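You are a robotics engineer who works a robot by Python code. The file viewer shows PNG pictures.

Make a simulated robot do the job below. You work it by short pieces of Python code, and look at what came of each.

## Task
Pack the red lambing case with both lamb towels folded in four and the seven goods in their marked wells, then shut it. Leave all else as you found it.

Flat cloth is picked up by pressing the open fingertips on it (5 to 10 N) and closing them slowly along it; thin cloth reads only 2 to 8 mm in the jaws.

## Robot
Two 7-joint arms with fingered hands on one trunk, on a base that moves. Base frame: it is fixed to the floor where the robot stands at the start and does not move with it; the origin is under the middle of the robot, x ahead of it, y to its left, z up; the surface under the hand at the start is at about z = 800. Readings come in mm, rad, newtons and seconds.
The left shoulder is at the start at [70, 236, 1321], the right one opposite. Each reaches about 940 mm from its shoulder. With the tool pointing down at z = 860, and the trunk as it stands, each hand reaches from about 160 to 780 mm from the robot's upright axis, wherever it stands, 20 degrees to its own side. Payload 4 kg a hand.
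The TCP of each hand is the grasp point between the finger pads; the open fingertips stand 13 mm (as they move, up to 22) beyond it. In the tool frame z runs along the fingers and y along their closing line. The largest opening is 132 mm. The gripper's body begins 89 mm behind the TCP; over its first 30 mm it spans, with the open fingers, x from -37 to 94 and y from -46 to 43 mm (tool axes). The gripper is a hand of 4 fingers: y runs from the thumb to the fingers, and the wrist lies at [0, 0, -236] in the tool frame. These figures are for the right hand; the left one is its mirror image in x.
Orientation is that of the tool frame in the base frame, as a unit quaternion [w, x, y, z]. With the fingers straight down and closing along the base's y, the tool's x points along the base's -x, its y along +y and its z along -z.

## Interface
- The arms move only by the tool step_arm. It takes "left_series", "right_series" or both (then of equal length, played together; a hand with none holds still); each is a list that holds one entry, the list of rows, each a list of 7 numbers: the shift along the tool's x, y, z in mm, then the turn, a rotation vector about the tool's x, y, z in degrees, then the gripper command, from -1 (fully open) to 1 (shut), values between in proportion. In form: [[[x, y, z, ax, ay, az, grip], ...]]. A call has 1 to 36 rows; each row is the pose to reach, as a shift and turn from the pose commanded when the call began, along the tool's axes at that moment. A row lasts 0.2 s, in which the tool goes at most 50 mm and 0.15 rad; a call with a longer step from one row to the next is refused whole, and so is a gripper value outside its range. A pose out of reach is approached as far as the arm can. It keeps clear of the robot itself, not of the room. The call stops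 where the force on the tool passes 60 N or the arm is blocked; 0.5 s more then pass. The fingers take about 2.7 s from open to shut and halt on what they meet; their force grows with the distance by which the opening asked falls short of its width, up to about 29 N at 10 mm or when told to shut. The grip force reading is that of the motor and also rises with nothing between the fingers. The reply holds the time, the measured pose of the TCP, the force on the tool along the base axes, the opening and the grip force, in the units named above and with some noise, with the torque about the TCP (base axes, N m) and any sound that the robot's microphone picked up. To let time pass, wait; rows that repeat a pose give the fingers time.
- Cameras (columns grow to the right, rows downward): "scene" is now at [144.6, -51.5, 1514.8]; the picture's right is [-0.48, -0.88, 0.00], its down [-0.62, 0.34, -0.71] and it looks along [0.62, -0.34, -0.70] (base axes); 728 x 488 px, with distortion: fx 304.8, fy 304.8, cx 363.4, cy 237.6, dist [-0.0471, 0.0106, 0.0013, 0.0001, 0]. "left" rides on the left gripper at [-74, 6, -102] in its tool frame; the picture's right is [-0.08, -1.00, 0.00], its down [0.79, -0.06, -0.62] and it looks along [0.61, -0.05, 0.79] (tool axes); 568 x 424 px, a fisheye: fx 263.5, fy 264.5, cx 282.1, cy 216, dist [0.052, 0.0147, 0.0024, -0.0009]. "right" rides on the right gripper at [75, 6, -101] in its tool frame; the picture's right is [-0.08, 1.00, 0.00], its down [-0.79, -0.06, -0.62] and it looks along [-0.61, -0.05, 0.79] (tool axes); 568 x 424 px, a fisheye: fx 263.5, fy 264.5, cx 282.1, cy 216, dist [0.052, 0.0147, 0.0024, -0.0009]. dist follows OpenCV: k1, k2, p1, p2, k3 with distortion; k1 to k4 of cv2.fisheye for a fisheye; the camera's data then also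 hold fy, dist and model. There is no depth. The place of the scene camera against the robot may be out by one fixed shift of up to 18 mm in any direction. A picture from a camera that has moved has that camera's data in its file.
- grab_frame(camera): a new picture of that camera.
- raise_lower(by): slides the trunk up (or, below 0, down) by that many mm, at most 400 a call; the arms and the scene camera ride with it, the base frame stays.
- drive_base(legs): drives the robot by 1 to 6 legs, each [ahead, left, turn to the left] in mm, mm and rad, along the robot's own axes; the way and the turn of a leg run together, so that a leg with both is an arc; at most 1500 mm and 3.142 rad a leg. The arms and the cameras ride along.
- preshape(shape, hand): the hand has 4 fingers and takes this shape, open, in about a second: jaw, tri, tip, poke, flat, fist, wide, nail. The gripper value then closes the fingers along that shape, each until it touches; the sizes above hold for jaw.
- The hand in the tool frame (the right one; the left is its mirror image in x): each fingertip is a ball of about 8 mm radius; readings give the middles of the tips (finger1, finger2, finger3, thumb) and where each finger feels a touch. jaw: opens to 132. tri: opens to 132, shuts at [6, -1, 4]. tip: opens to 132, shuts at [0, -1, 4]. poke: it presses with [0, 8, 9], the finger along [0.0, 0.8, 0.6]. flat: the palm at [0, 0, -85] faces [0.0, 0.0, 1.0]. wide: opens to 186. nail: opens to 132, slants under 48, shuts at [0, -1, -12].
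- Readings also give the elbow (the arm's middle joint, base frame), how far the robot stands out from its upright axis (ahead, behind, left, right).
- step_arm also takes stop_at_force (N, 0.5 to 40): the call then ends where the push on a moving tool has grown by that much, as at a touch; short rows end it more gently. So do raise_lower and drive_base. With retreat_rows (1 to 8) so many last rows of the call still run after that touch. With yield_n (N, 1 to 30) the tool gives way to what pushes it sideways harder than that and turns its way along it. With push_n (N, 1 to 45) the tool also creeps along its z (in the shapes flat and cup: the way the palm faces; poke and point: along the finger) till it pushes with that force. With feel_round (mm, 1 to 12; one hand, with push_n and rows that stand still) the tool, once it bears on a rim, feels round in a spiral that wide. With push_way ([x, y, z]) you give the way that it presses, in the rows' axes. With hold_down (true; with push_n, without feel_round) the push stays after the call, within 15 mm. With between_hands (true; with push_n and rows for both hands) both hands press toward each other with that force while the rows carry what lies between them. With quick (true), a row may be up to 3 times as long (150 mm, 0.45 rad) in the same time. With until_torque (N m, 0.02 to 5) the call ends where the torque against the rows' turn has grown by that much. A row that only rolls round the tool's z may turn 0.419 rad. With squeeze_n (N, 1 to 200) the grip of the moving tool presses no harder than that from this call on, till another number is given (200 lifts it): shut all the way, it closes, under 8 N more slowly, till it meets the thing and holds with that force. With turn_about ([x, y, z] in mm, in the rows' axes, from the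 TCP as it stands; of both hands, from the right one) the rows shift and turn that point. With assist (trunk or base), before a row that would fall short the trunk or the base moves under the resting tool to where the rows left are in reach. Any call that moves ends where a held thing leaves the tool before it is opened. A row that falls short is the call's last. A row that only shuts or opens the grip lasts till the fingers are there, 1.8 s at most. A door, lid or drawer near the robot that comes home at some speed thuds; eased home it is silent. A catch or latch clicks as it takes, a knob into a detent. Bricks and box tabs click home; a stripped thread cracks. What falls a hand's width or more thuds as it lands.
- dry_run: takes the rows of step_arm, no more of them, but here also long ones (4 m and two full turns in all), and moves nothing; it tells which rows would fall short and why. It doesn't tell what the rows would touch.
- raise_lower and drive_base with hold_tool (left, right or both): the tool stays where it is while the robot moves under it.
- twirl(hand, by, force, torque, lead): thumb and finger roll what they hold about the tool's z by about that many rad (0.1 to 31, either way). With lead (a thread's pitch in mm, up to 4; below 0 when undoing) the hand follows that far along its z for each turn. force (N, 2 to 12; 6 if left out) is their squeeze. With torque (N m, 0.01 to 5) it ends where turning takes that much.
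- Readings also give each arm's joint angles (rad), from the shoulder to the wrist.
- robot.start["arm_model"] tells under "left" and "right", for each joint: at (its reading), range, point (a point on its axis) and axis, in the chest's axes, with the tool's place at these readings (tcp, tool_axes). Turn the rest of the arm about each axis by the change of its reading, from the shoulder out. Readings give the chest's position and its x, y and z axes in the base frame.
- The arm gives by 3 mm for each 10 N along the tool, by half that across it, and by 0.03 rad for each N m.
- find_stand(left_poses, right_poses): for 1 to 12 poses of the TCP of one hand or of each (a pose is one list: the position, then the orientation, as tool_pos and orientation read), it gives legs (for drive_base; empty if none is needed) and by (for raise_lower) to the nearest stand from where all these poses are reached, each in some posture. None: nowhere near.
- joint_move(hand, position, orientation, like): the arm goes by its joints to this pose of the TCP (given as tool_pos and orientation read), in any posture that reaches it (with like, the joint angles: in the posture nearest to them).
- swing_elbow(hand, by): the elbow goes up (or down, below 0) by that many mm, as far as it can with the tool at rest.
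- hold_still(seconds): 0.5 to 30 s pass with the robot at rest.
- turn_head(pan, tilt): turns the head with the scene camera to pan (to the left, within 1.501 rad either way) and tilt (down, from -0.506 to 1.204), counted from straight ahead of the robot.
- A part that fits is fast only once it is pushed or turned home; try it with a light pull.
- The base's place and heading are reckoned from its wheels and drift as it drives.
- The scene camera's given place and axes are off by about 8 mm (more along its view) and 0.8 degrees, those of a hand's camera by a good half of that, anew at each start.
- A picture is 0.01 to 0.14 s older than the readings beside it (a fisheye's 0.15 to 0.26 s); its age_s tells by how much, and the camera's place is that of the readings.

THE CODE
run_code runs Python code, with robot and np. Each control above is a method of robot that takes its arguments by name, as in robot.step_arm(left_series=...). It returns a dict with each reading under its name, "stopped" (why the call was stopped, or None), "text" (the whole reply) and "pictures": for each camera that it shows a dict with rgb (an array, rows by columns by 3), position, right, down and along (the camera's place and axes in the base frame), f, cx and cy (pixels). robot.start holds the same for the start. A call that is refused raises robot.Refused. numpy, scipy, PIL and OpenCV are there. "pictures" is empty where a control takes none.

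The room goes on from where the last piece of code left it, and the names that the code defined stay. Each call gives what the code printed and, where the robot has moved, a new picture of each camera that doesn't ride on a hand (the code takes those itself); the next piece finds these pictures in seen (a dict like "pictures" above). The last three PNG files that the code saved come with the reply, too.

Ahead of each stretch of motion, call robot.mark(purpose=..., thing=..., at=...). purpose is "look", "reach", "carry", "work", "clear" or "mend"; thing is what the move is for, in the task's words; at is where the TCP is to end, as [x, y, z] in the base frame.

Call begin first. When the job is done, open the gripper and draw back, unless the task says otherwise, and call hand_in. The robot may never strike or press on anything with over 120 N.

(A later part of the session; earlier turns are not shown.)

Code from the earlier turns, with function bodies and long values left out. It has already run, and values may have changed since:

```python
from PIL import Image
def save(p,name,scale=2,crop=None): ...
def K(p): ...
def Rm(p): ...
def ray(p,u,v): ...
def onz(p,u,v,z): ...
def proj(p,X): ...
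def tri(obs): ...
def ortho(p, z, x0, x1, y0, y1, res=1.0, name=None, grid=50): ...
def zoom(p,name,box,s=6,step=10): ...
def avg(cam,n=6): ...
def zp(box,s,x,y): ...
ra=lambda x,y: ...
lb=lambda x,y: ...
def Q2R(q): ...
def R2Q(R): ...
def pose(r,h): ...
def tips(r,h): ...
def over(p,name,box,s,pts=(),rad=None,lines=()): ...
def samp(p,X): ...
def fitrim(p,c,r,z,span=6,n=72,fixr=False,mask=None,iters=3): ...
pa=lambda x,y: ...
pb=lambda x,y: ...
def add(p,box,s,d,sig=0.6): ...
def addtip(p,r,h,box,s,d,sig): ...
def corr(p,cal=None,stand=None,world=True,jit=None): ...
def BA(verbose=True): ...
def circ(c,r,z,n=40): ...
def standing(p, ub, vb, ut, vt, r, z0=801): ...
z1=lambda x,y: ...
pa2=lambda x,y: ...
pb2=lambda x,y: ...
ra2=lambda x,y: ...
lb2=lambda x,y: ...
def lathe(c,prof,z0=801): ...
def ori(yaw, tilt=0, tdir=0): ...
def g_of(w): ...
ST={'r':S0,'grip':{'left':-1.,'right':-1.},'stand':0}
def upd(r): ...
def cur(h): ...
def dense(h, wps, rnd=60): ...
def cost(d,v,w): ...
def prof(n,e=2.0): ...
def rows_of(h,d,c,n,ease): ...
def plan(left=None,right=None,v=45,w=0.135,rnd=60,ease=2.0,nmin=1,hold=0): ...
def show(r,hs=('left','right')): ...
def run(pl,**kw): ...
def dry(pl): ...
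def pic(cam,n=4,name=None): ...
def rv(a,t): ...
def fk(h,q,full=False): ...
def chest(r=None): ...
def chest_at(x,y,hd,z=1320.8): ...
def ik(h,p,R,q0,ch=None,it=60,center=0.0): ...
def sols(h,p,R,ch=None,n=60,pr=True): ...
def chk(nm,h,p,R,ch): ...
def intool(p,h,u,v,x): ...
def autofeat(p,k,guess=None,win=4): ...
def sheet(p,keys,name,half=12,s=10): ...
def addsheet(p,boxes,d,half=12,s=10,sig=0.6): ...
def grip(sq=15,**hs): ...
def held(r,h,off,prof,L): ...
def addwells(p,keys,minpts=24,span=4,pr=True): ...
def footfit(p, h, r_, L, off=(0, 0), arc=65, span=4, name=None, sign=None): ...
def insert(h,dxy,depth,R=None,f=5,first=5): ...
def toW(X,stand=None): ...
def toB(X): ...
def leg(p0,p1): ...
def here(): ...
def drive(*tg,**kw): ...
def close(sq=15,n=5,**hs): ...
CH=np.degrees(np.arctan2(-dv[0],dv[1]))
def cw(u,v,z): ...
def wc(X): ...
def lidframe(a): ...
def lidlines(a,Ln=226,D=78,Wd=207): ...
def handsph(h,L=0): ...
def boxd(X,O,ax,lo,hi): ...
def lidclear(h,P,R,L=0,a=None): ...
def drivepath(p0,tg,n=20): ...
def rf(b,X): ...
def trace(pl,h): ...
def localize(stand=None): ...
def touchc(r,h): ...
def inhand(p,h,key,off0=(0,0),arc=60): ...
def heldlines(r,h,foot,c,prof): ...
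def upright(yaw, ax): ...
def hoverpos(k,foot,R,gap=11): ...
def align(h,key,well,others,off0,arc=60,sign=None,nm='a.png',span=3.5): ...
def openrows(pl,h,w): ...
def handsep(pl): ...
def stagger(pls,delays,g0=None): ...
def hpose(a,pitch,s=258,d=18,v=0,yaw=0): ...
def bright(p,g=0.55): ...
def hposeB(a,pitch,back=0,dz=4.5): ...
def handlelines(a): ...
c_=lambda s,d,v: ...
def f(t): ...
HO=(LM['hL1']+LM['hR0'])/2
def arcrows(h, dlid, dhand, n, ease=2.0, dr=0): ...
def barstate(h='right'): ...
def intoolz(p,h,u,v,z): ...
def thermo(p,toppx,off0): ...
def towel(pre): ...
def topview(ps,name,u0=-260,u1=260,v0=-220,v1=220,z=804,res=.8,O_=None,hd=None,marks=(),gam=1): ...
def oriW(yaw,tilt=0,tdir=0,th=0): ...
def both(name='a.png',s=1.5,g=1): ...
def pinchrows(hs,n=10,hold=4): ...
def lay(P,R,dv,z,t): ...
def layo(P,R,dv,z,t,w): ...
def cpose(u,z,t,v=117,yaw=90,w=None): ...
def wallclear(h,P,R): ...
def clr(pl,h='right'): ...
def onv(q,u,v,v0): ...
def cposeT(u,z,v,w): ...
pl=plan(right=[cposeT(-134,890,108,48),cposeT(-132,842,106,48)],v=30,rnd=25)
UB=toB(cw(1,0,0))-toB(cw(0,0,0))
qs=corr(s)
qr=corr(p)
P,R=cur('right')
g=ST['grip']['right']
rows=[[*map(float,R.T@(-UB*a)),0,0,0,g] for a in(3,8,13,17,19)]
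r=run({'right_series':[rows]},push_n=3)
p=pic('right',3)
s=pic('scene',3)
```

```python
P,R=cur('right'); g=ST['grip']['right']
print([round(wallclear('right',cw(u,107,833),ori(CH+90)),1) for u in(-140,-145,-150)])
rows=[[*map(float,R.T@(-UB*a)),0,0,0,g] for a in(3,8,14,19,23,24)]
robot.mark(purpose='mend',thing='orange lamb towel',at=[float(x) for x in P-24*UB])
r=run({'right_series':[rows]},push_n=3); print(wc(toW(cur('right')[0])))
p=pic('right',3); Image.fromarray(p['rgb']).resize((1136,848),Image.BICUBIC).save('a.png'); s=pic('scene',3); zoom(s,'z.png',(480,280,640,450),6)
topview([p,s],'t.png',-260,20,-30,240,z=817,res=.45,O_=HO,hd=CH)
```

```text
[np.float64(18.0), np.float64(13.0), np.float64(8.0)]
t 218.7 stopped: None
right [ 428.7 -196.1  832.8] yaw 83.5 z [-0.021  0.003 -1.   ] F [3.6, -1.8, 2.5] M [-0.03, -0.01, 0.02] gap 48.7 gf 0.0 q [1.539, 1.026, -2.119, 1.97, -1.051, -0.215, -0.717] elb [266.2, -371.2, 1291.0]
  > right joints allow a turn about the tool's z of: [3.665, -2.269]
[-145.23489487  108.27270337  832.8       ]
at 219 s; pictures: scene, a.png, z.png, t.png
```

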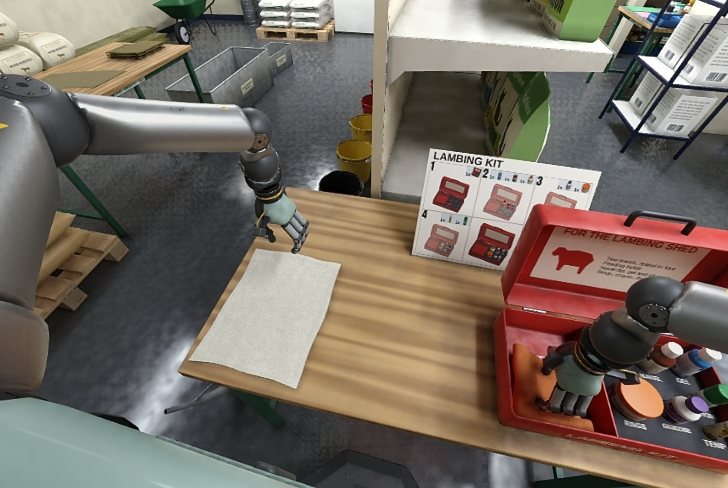

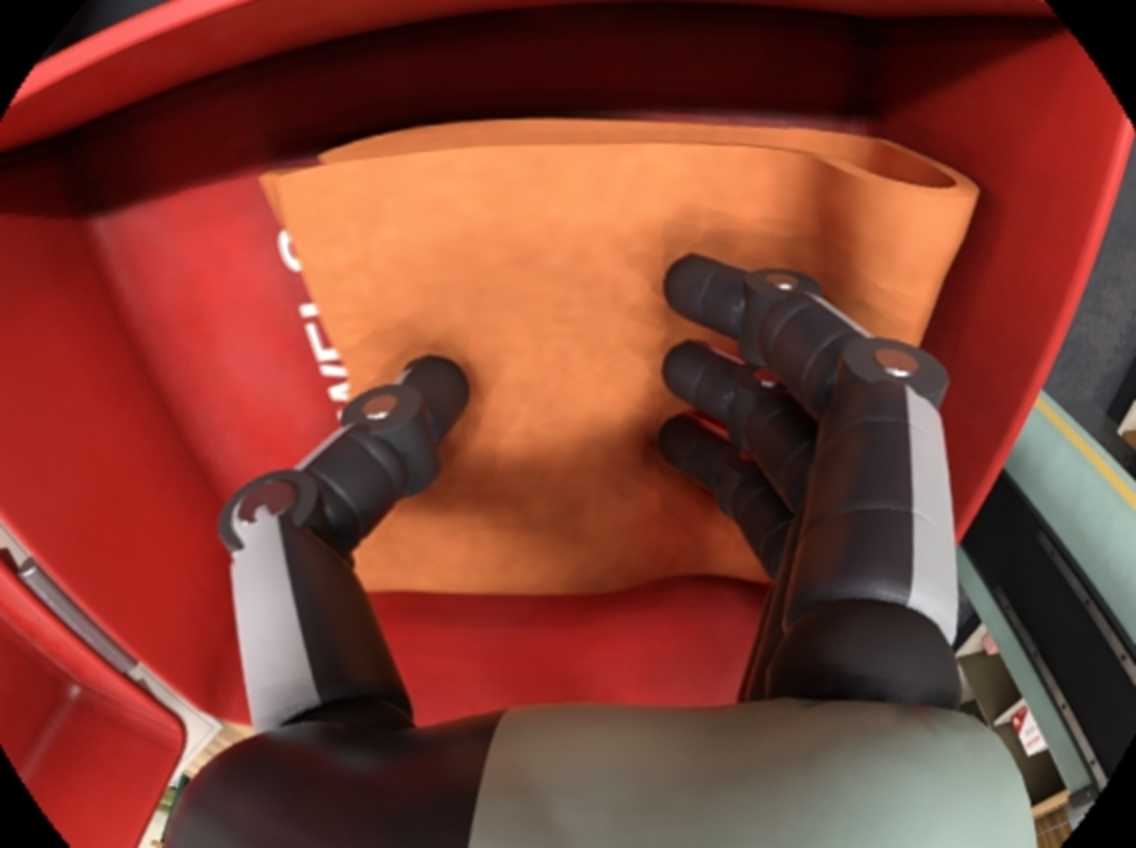

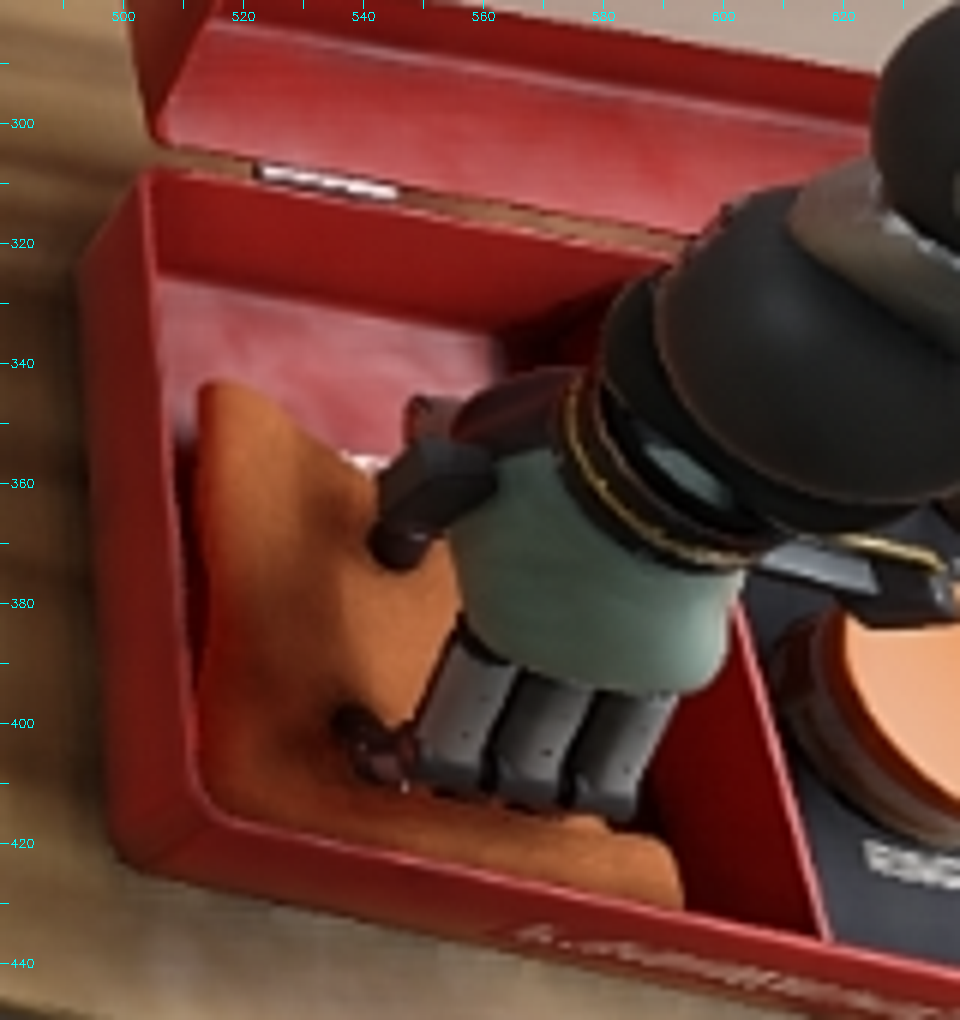

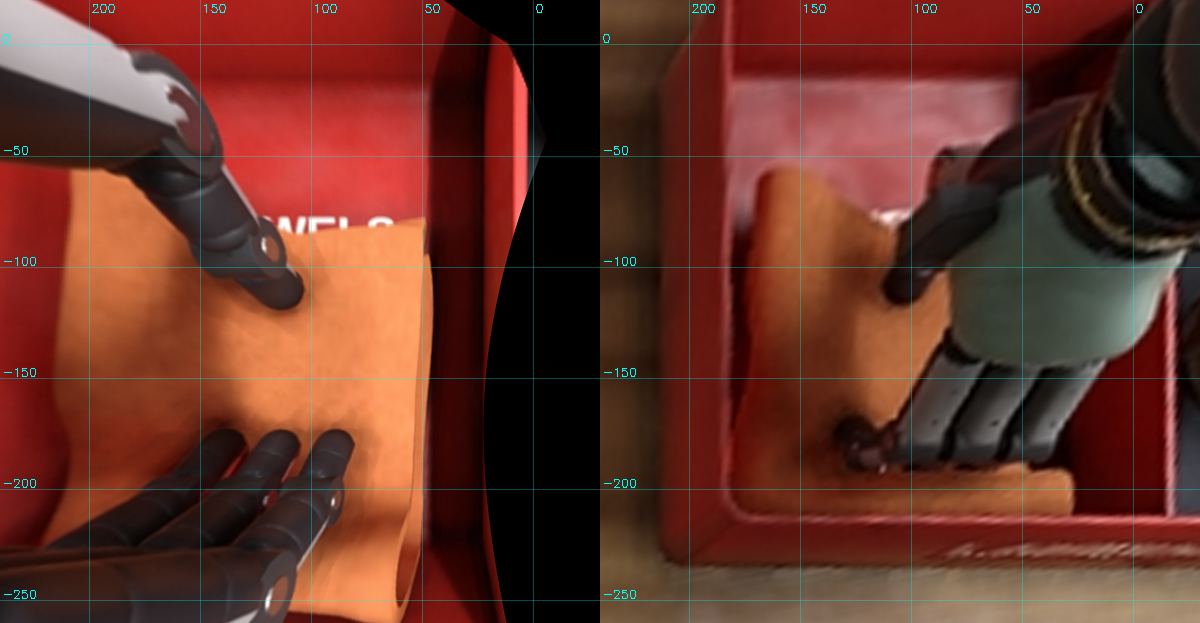

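```python
pl=plan(right=[cposeT(-143,852,110,48),cposeT(-118,858,114,48)],v=14,rnd=10)
robot.mark(purpose='mend',thing='orange lamb towel',at=[float(x) for x in toB(cw(-118,114,858))])
r=run(pl)
p=pic('right',4); Image.fromarray(p['rgb']).resize((1136,848),Image.BICUBIC).save('a.png'); s=pic('scene',3); zoom(s,'z.png',(480,280,640,450),6)
topview([p,s],'t.png',-260,20,-30,240,z=820,res=.45,O_=HO,hd=CH)
```

```text
t 220.9 stopped: None
right [ 456.3 -193.3  857.3] yaw 83.4 z [-0.035  0.001 -0.999] F [0.2, 0.1, -0.1] M [0.03, 0.01, 0.02] gap 47.2 gf 0.1 q [1.585, 0.977, -2.075, 1.922, -1.124, -0.134, -0.698] elb [280.6, -363.7, 1304.1]
  > right joints allow a turn about the tool's z of: [3.665, -2.443]
at 221 s; pictures: scene, a.png, z.png, t.png
```

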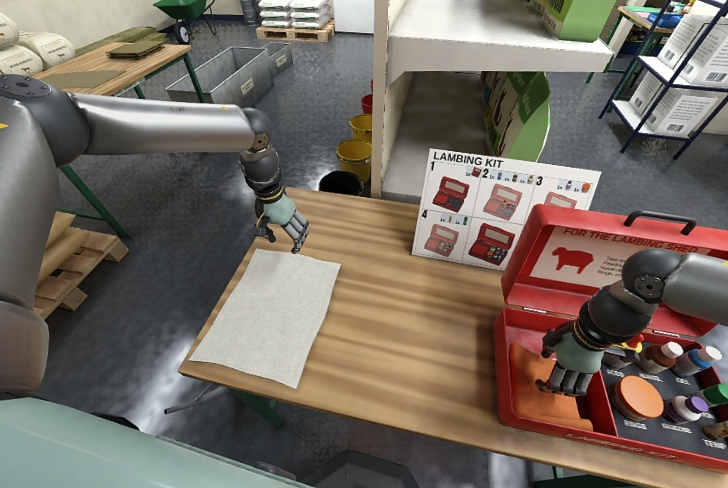

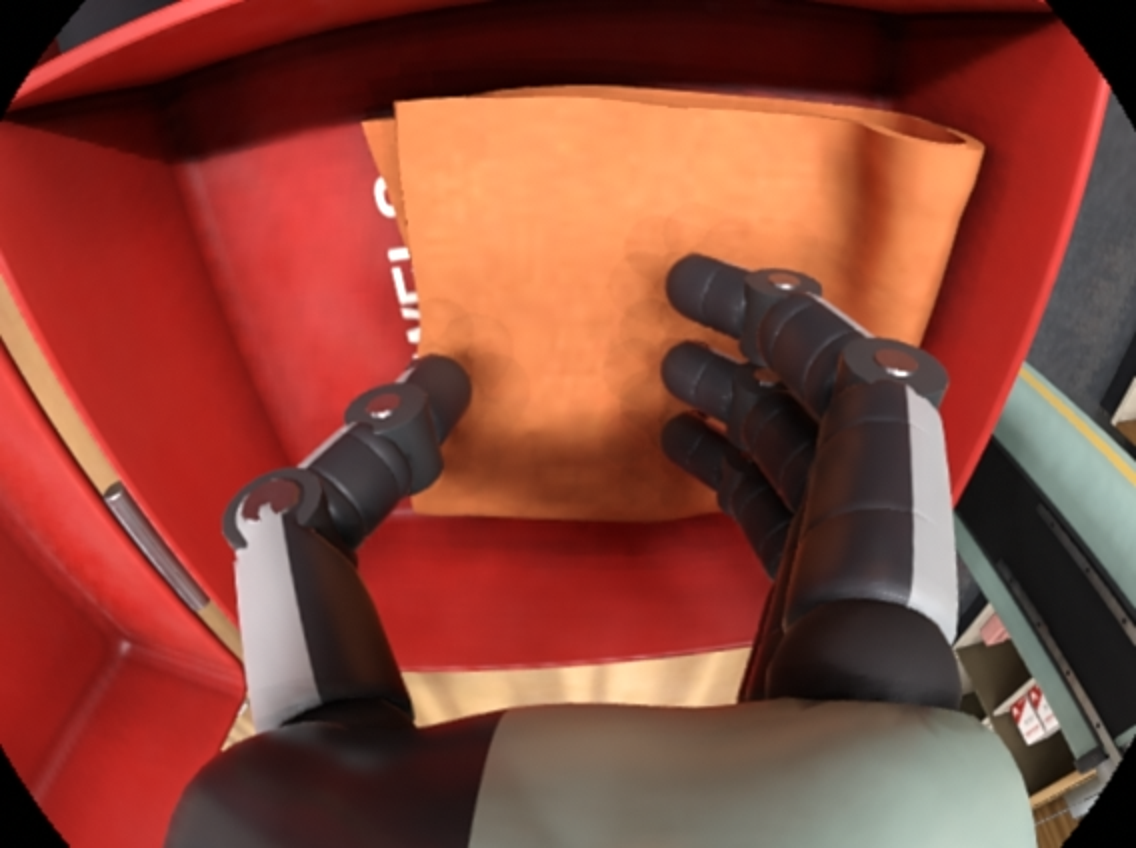

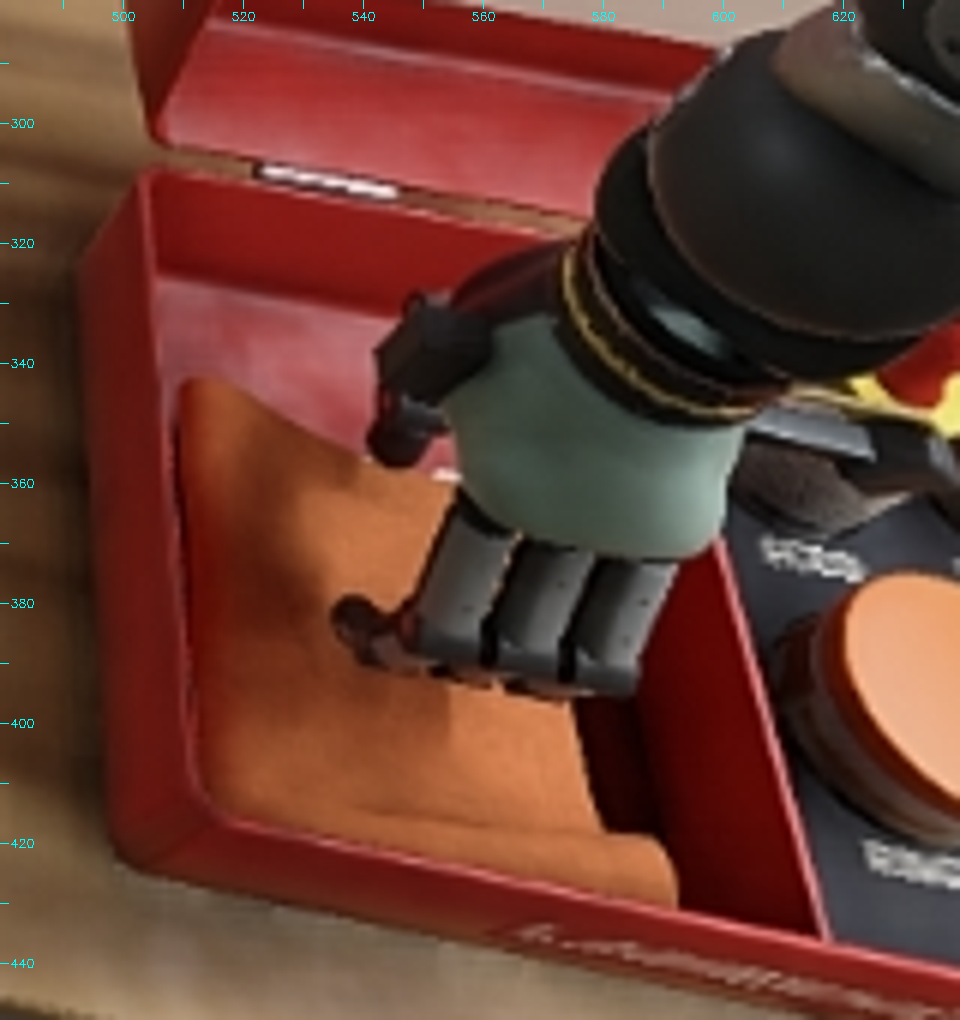

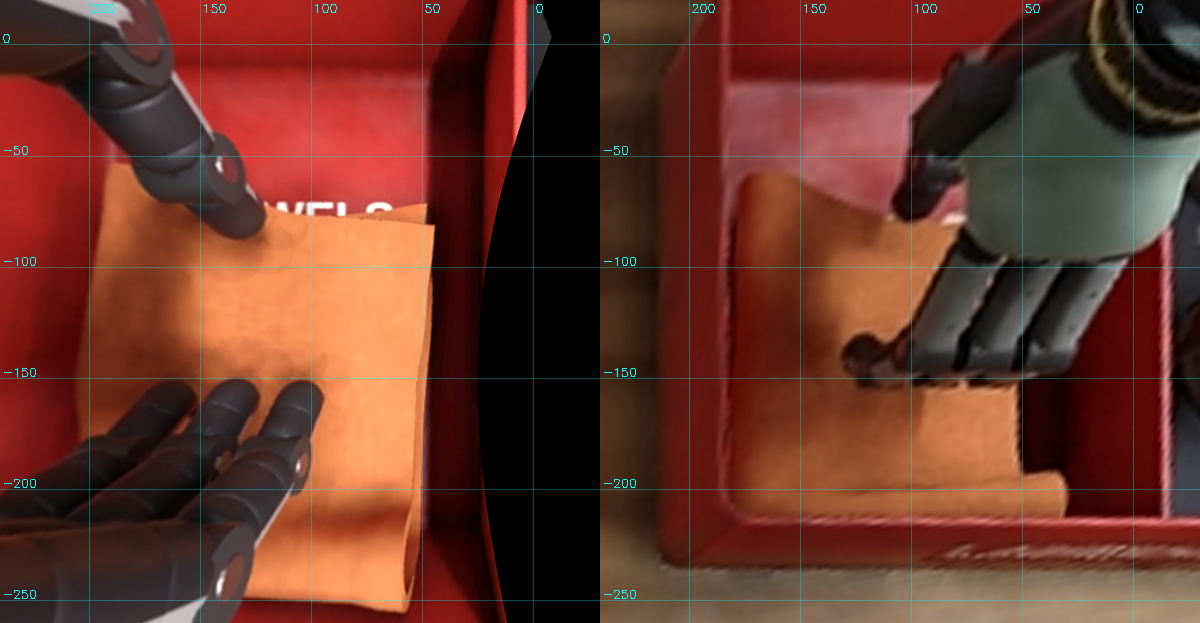

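```python
pl=plan(right=[cposeT(-125,841,114,48)],v=14)
robot.mark(purpose='mend',thing='orange lamb towel',at=[float(x) for x in toB(cw(-125,114,831))])
r=run(pl); g=ST['grip']['right']
r=run({'right_series':[[[0,0,0,0,0,0,g]]*6]},push_n=7)
r=run(pinchrows(['right']),push_n=7,squeeze_n=20); print(r['right_fingertips'])
p=pic('right',3); Image.fromarray(p['rgb']).resize((1136,848),Image.BICUBIC).save('a.png'); s=pic('scene',3); zoom(s,'z.png',(480,280,640,450),6)
```

```text
t 222.0 stopped: None
right [ 448.3 -193.5  840.5] yaw 82.9 z [-0.025  0.002 -1.   ] F [-0.3, -0.8, -0.7] M [-0.01, 0.03, -0.03] gap 47.2 gf 0.1 q [1.546, 0.986, -2.084, 1.922, -1.082, -0.173, -0.705] elb [276.6, -363.9, 1292.8]
  > right joints allow a turn about the tool's z of: [3.665, -2.269]
t 223.7 stopped: None
right [ 449.1 -194.2  831.8] yaw 83.0 z [-0.021  0.006 -1.   ] F [-0.7, -0.3, 3.2] M [-0.03, 0.06, 0.02] gap 49.4 gf 0.0 q [1.524, 0.983, -2.087, 1.908, -1.059, -0.185, -0.717] elb [279.8, -366.2, 1289.2]
  > left_mean force: [0.04, 0.08, 0.07]
  > right_mean force: [0.15, 0.05, 2.04]
  > right joints allow a turn about the tool's z of: [3.84, -2.269]
t 228.2 stopped: None
right [ 446.3 -193.   828.2] yaw 83.0 z [-0.027  0.006 -1.   ] F [-5.0, 1.2, 8.1] M [0.01, 0.15, 0.02] gap 14.7 gf 20.1 q [1.518, 0.979, -2.087, 1.902, -1.058, -0.182, -0.719] elb [281.3, -365.5, 1286.1]
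  > left_mean force: [-0.01, 0.1, 0.11]
  > right_mean force: [-3.48, 0.64, 7.09]
  > right joints allow a turn about the tool's z of: [3.84, -2.269]
[[22.8, 13.1, 3.9], [0.2, 18.0, 5.2], [-22.6, 14.2, 5.6], [-0.3, -9.5, 1.1]]
at 228 s; pictures: scene, a.png, z.png
```

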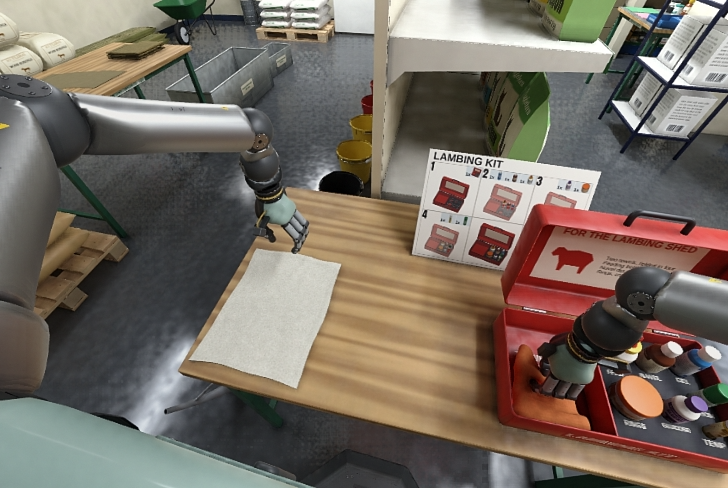

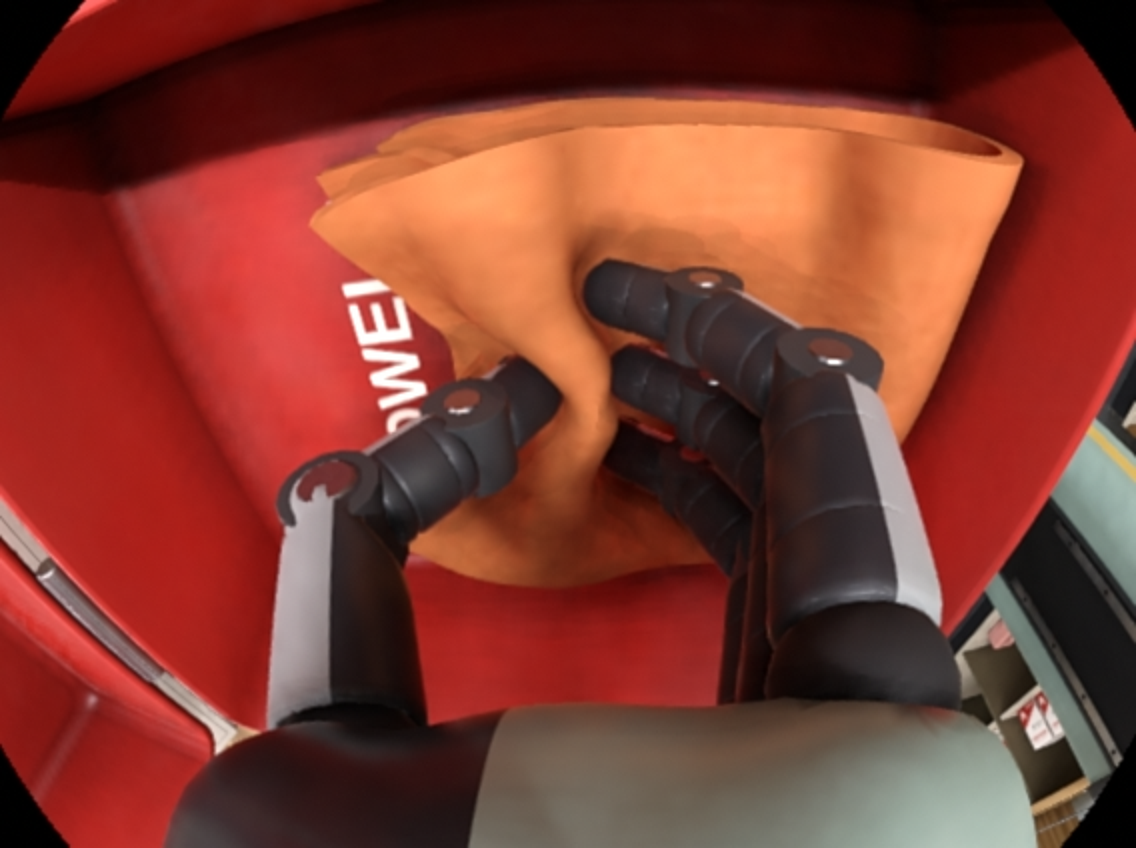

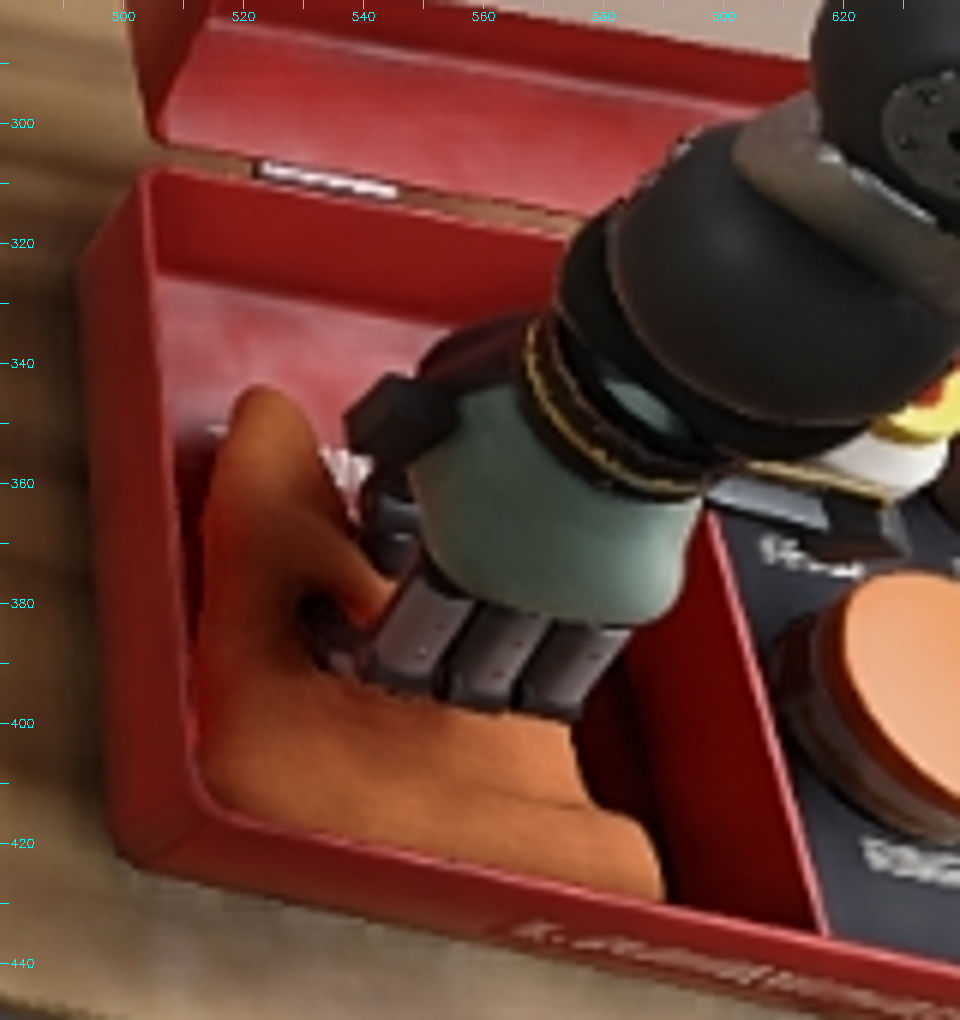

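```python
pl=plan(right=[cposeT(-124,842,114,None),cposeT(-96,852,114,None)],v=10,rnd=8)
robot.mark(purpose='mend',thing='orange lamb towel',at=[float(x) for x in toB(cw(-85,114,845))])
r=run(pl); print(r['right_fingertips'])
p=pic('right',4); Image.fromarray(p['rgb']).resize((1136,848),Image.BICUBIC).save('a.png'); s=pic('scene',3); zoom(s,'z.png',(480,280,640,450),6)
topview([p,s],'t.png',-260,20,-30,240,z=812,res=.45,O_=HO,hd=CH)
```

```text
t 229.9 stopped: None
right [ 479.6 -195.1  851.5] yaw 83.4 z [-0.022  0.004 -1.   ] F [-0.4, 0.8, -0.1] M [-0.01, 0.04, 0.0] gap 11.1 gf 19.8 q [1.56, 0.939, -2.049, 1.836, -1.114, -0.112, -0.737] elb [291.3, -354.3, 1298.2]
  > right joints allow a turn about the tool's z of: [3.84, -2.269]
[[22.7, 9.7, 3.7], [-0.4, 16.7, 6.8], [-23.2, 11.2, 3.5], [-0.3, -9.5, 1.1]]
at 230 s; pictures: scene, a.png, z.png, t.png
```

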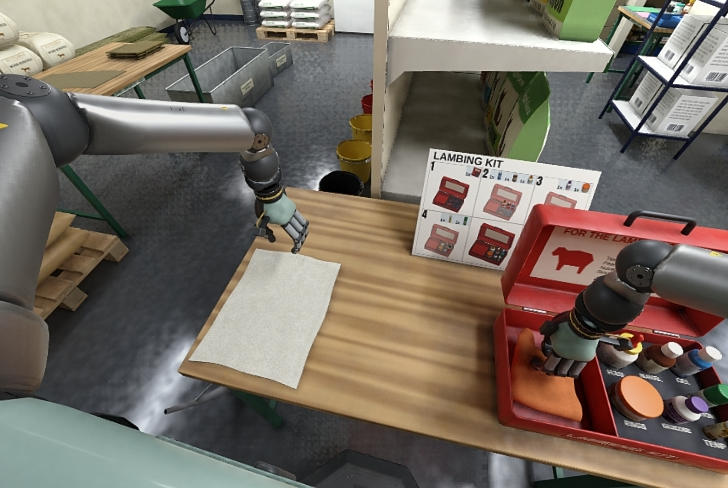

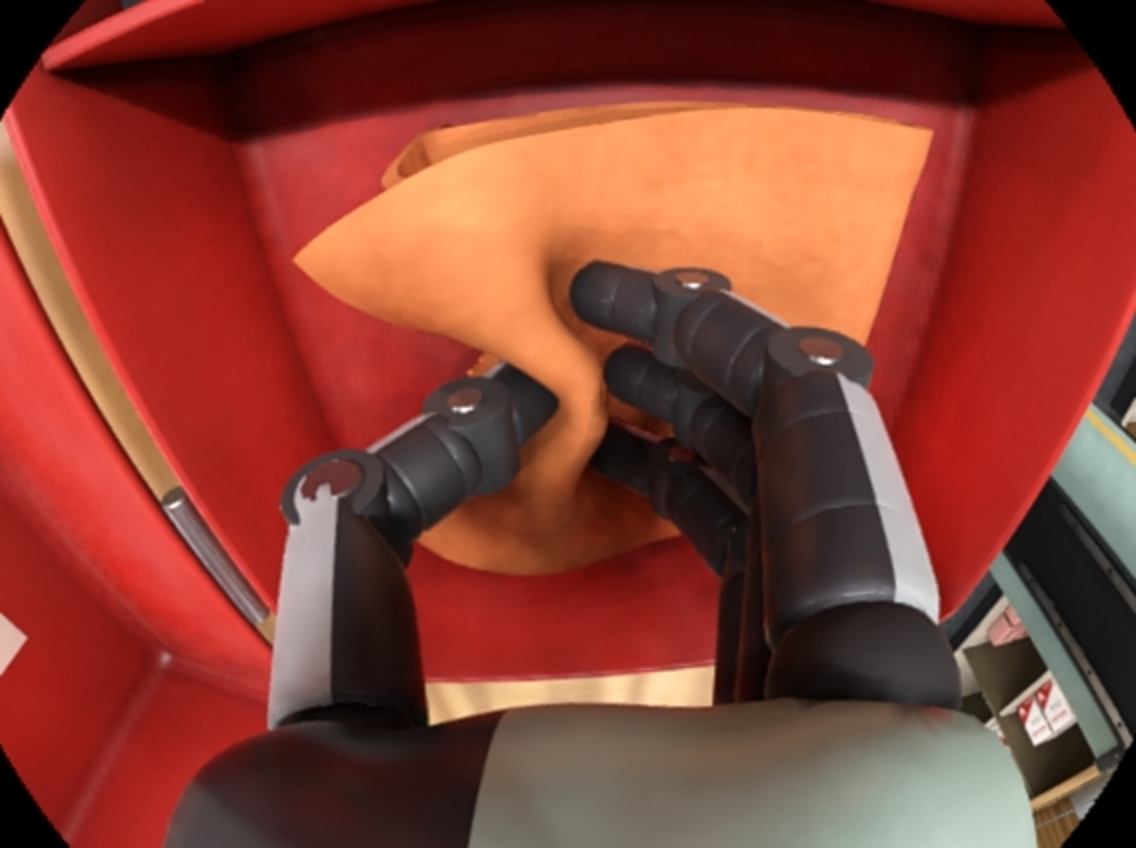

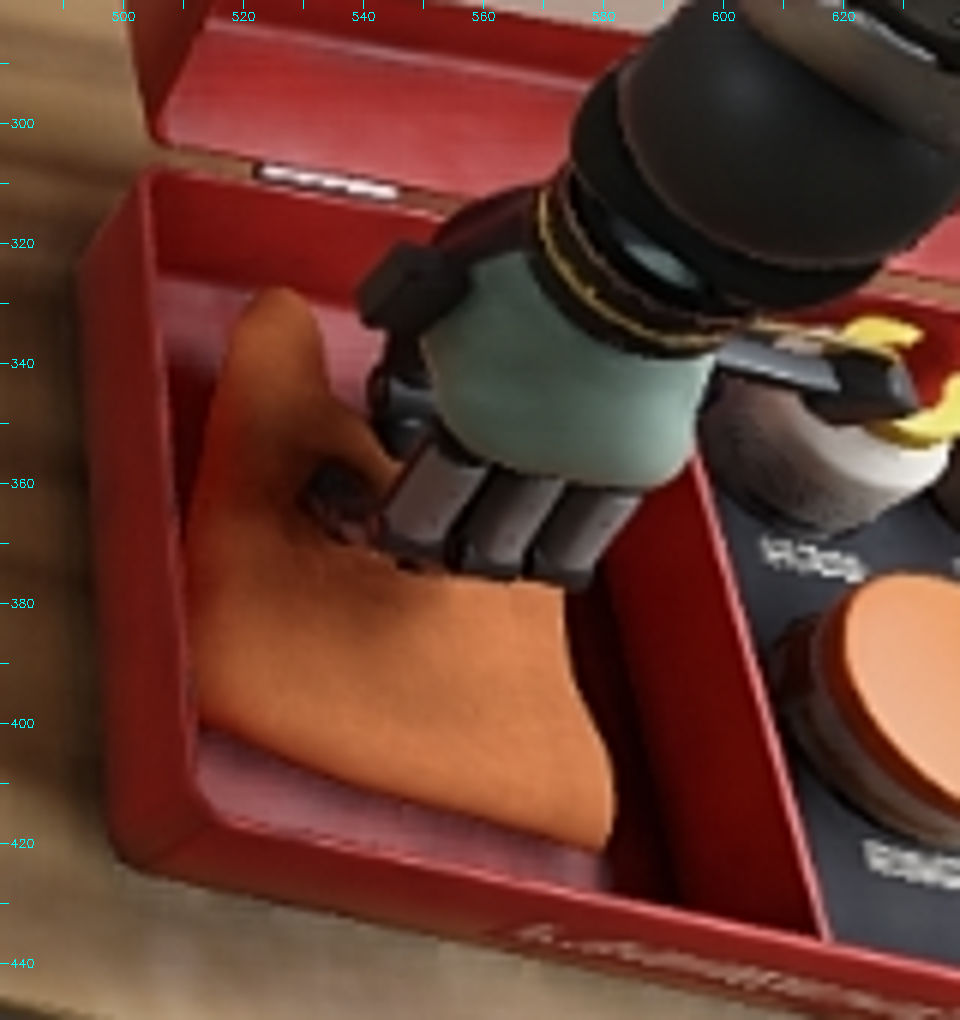

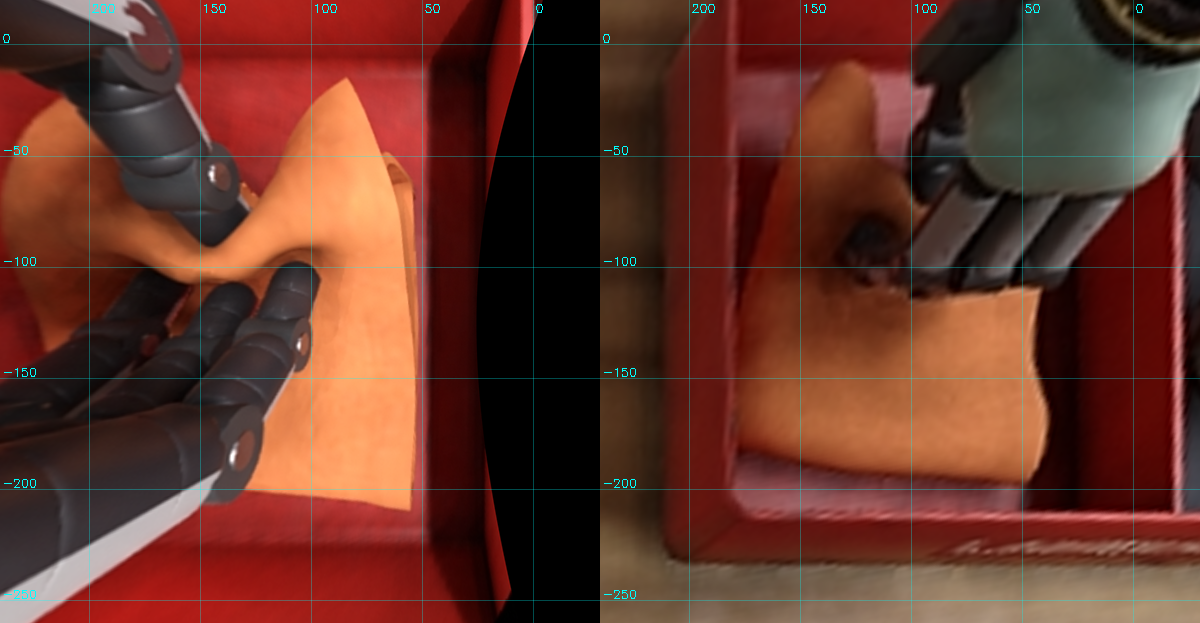

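```python
pl=plan(right=[cposeT(-96,840,114,None),cposeT(-96,841,114,30),cposeT(-97,850,114,52),cposeT(-105,905,118,54),cposeT(-125,965,125,54)],v=22,rnd=8); clr(pl)
robot.mark(purpose='clear',thing='orange lamb towel',at=[float(x) for x in toB(cw(-125,125,965))])
r=run(pl)
p=pic('right',6); Image.fromarray(p['rgb']).resize((1136,848),Image.BICUBIC).save('a.png'); s=pic('scene',4); zoom(s,'z.png',(480,280,640,450),6)
topview([p,s],'t.png',-260,20,-30,240,z=818,res=.45,O_=HO,hd=CH)
```

```text
[-95. 115. 846.] lid 24 wall 17
[-96. 114. 841.] lid 24 wall 17
[-96. 114. 840.] lid 24 wall 17
[-96. 114. 841.] lid 24 wall 17
[-96. 114. 843.] lid 24 wall 17
[-97. 114. 846.] lid 25 wall 18
[-97. 114. 850.] lid 26 wall 19
[-100.  115.  867.] lid 31 wall 30
[-102.  117.  887.] lid 38 wall 42
[-106.  118.  907.] lid 45 wall 54
[-112.  121.  927.] lid 54 wall 66
[-119.  123.  946.] lid 64 wall 76
[-123.  124.  960.] lid 71 wall 86
[-125.  125.  965.] lid 74 wall 90
t 233.5 stopped: None
right [ 452.1 -182.2  964.9] yaw 83.4 z [-0.022  0.004 -1.   ] F [0.0, 0.2, -0.5] M [-0.01, 0.03, 0.0] gap 52.6 gf 0.1 q [1.855, 1.037, -2.04, 2.112, -1.318, 0.028, -0.564] elb [260.4, -374.2, 1354.5]
  > right joints allow a turn about the tool's z of: [3.491, -2.443]
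at 234 s; pictures: scene, a.png, z.png, t.png
```

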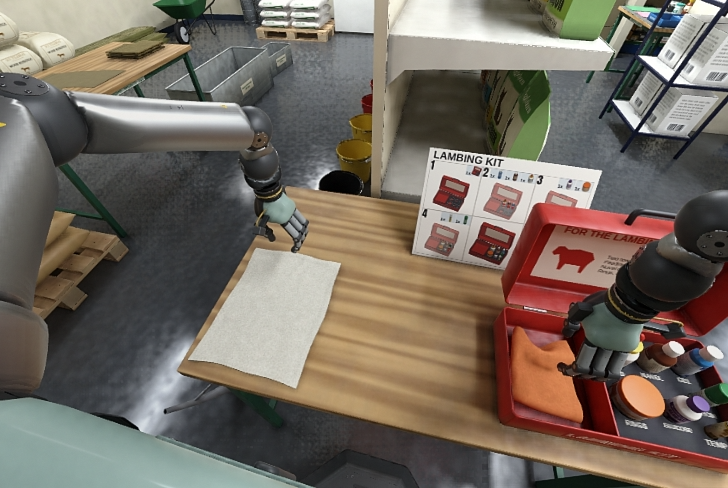

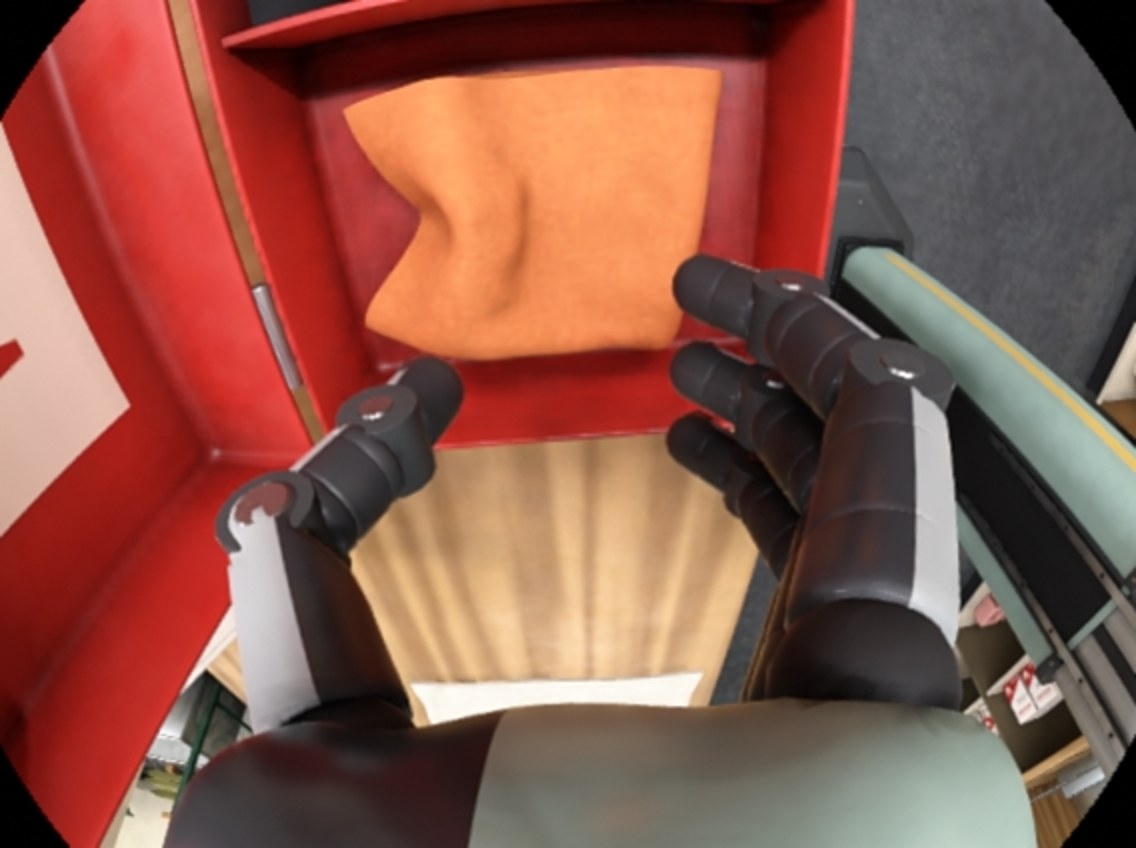

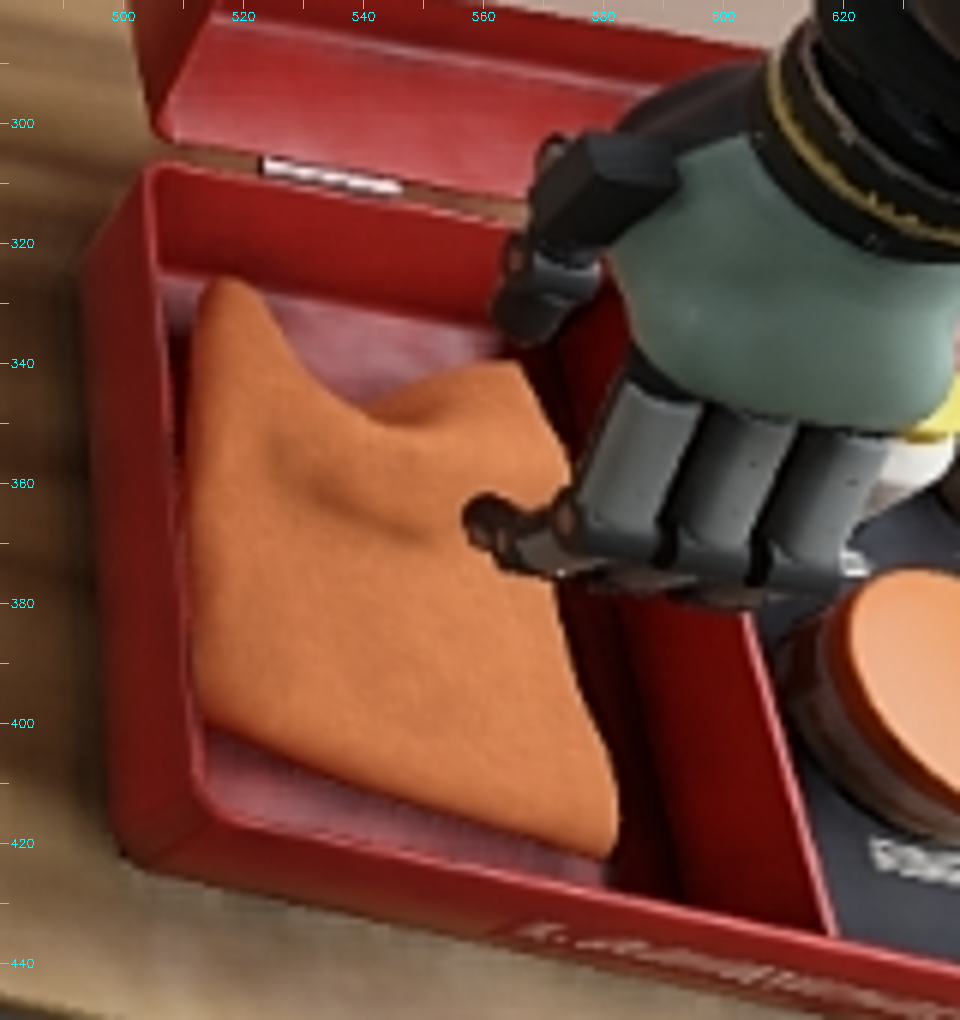

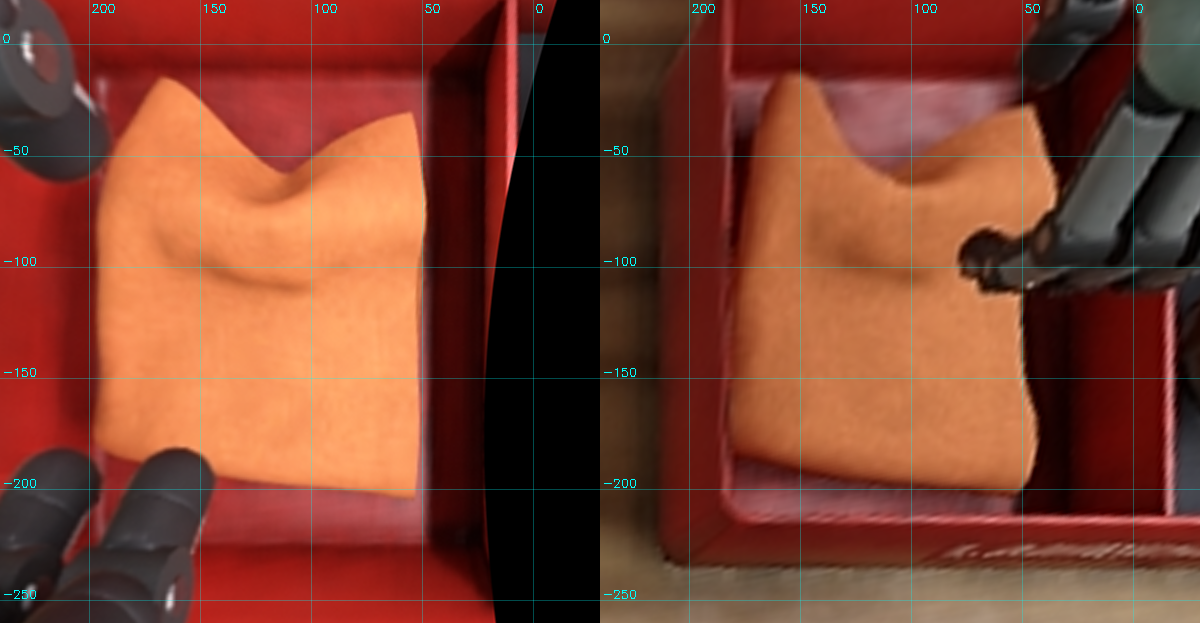

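```python
qs=corr(s); qr=corr(p)
for nm,a,b in(('notch',(210,106),(540.5,347.5)),('BR',(172,55),(565.5,340)),('BL',(183,161),(517,326.5)),('FR',(360,36),(581,421))):
    X,e=tri([(qr,*a),(qs,*b)]); print(nm,wc(X).round(),e)
pl=plan(right=[cposeT(-104,900,114,10),cposeT(-99,868,112,5),cposeT(-98,846,112,5)],v=26,rnd=15); clr(pl)
robot.mark(purpose='mend',thing='orange lamb towel',at=[float(x) for x in toB(cw(-80,112,833))])
r=run(pl); P,R=cur('right'); g=ST['grip']['right']
rows=[[*map(float,R.T@(UB*a)),0,0,0,g] for a in(0,0,0,1,3,6,9,12,15,17,18)]
r=run({'right_series':[rows]},push_n=4); print(wc(toW(cur('right')[0])))
p=pic('right',3); Image.fromarray(p['rgb']).resize((1136,848),Image.BICUBIC).save('a.png'); s=pic('scene',3); zoom(s,'z.png',(480,280,640,450),6)
```

```text
notch [-60. 109. 822.] [0.2, 0.2]
BR [-37.  56. 834.] [0.4, 0.4]
BL [-21. 160. 830.] [0.4, 0.4]
FR [-201.   55.  825.] [0.1, 0.1]
[-123.  124.  961.] lid 71 wall 87
[-119.  123.  951.] lid 66 wall 81
[-115.  120.  938.] lid 60 wall 73
[-111.  118.  924.] lid 53 wall 67
[-107.  116.  910.] lid 47 wall 57
[-103.  114.  894.] lid 40 wall 45
[-100.  112.  870.] lid 32 wall 32
[-98. 112. 852.] lid 27 wall 21
[-98. 112. 846.] lid 26 wall 19
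t 235.8 stopped: None
right [ 474.1 -198.4  845.6] yaw 83.5 z [-0.022  0.004 -1.   ] F [0.0, -1.0, 0.8] M [-0.01, 0.01, 0.0] gap 7.5 gf 11.0 q [1.637, 0.937, -2.15, 1.868, -1.066, -0.093, -0.714] elb [293.2, -359.7, 1302.0]
  > right joints allow a turn about the tool's z of: [3.84, -2.269]
t 238.3 stopped: None
right [ 492.2 -201.6  836.7] yaw 83.5 z [-0.025  0.004 -1.   ] F [-1.9, 0.9, 1.6] M [-0.02, 0.02, -0.01] gap 1.9 gf 1.4 q [1.614, 0.895, -2.142, 1.791, -1.052, -0.068, -0.74] elb [307.8, -349.0, 1297.9]
  > right joints allow a turn about the tool's z of: [3.84, -2.269]
[-81.52696505 110.22197965 836.7       ]
at 238 s; pictures: scene, a.png, z.png
```

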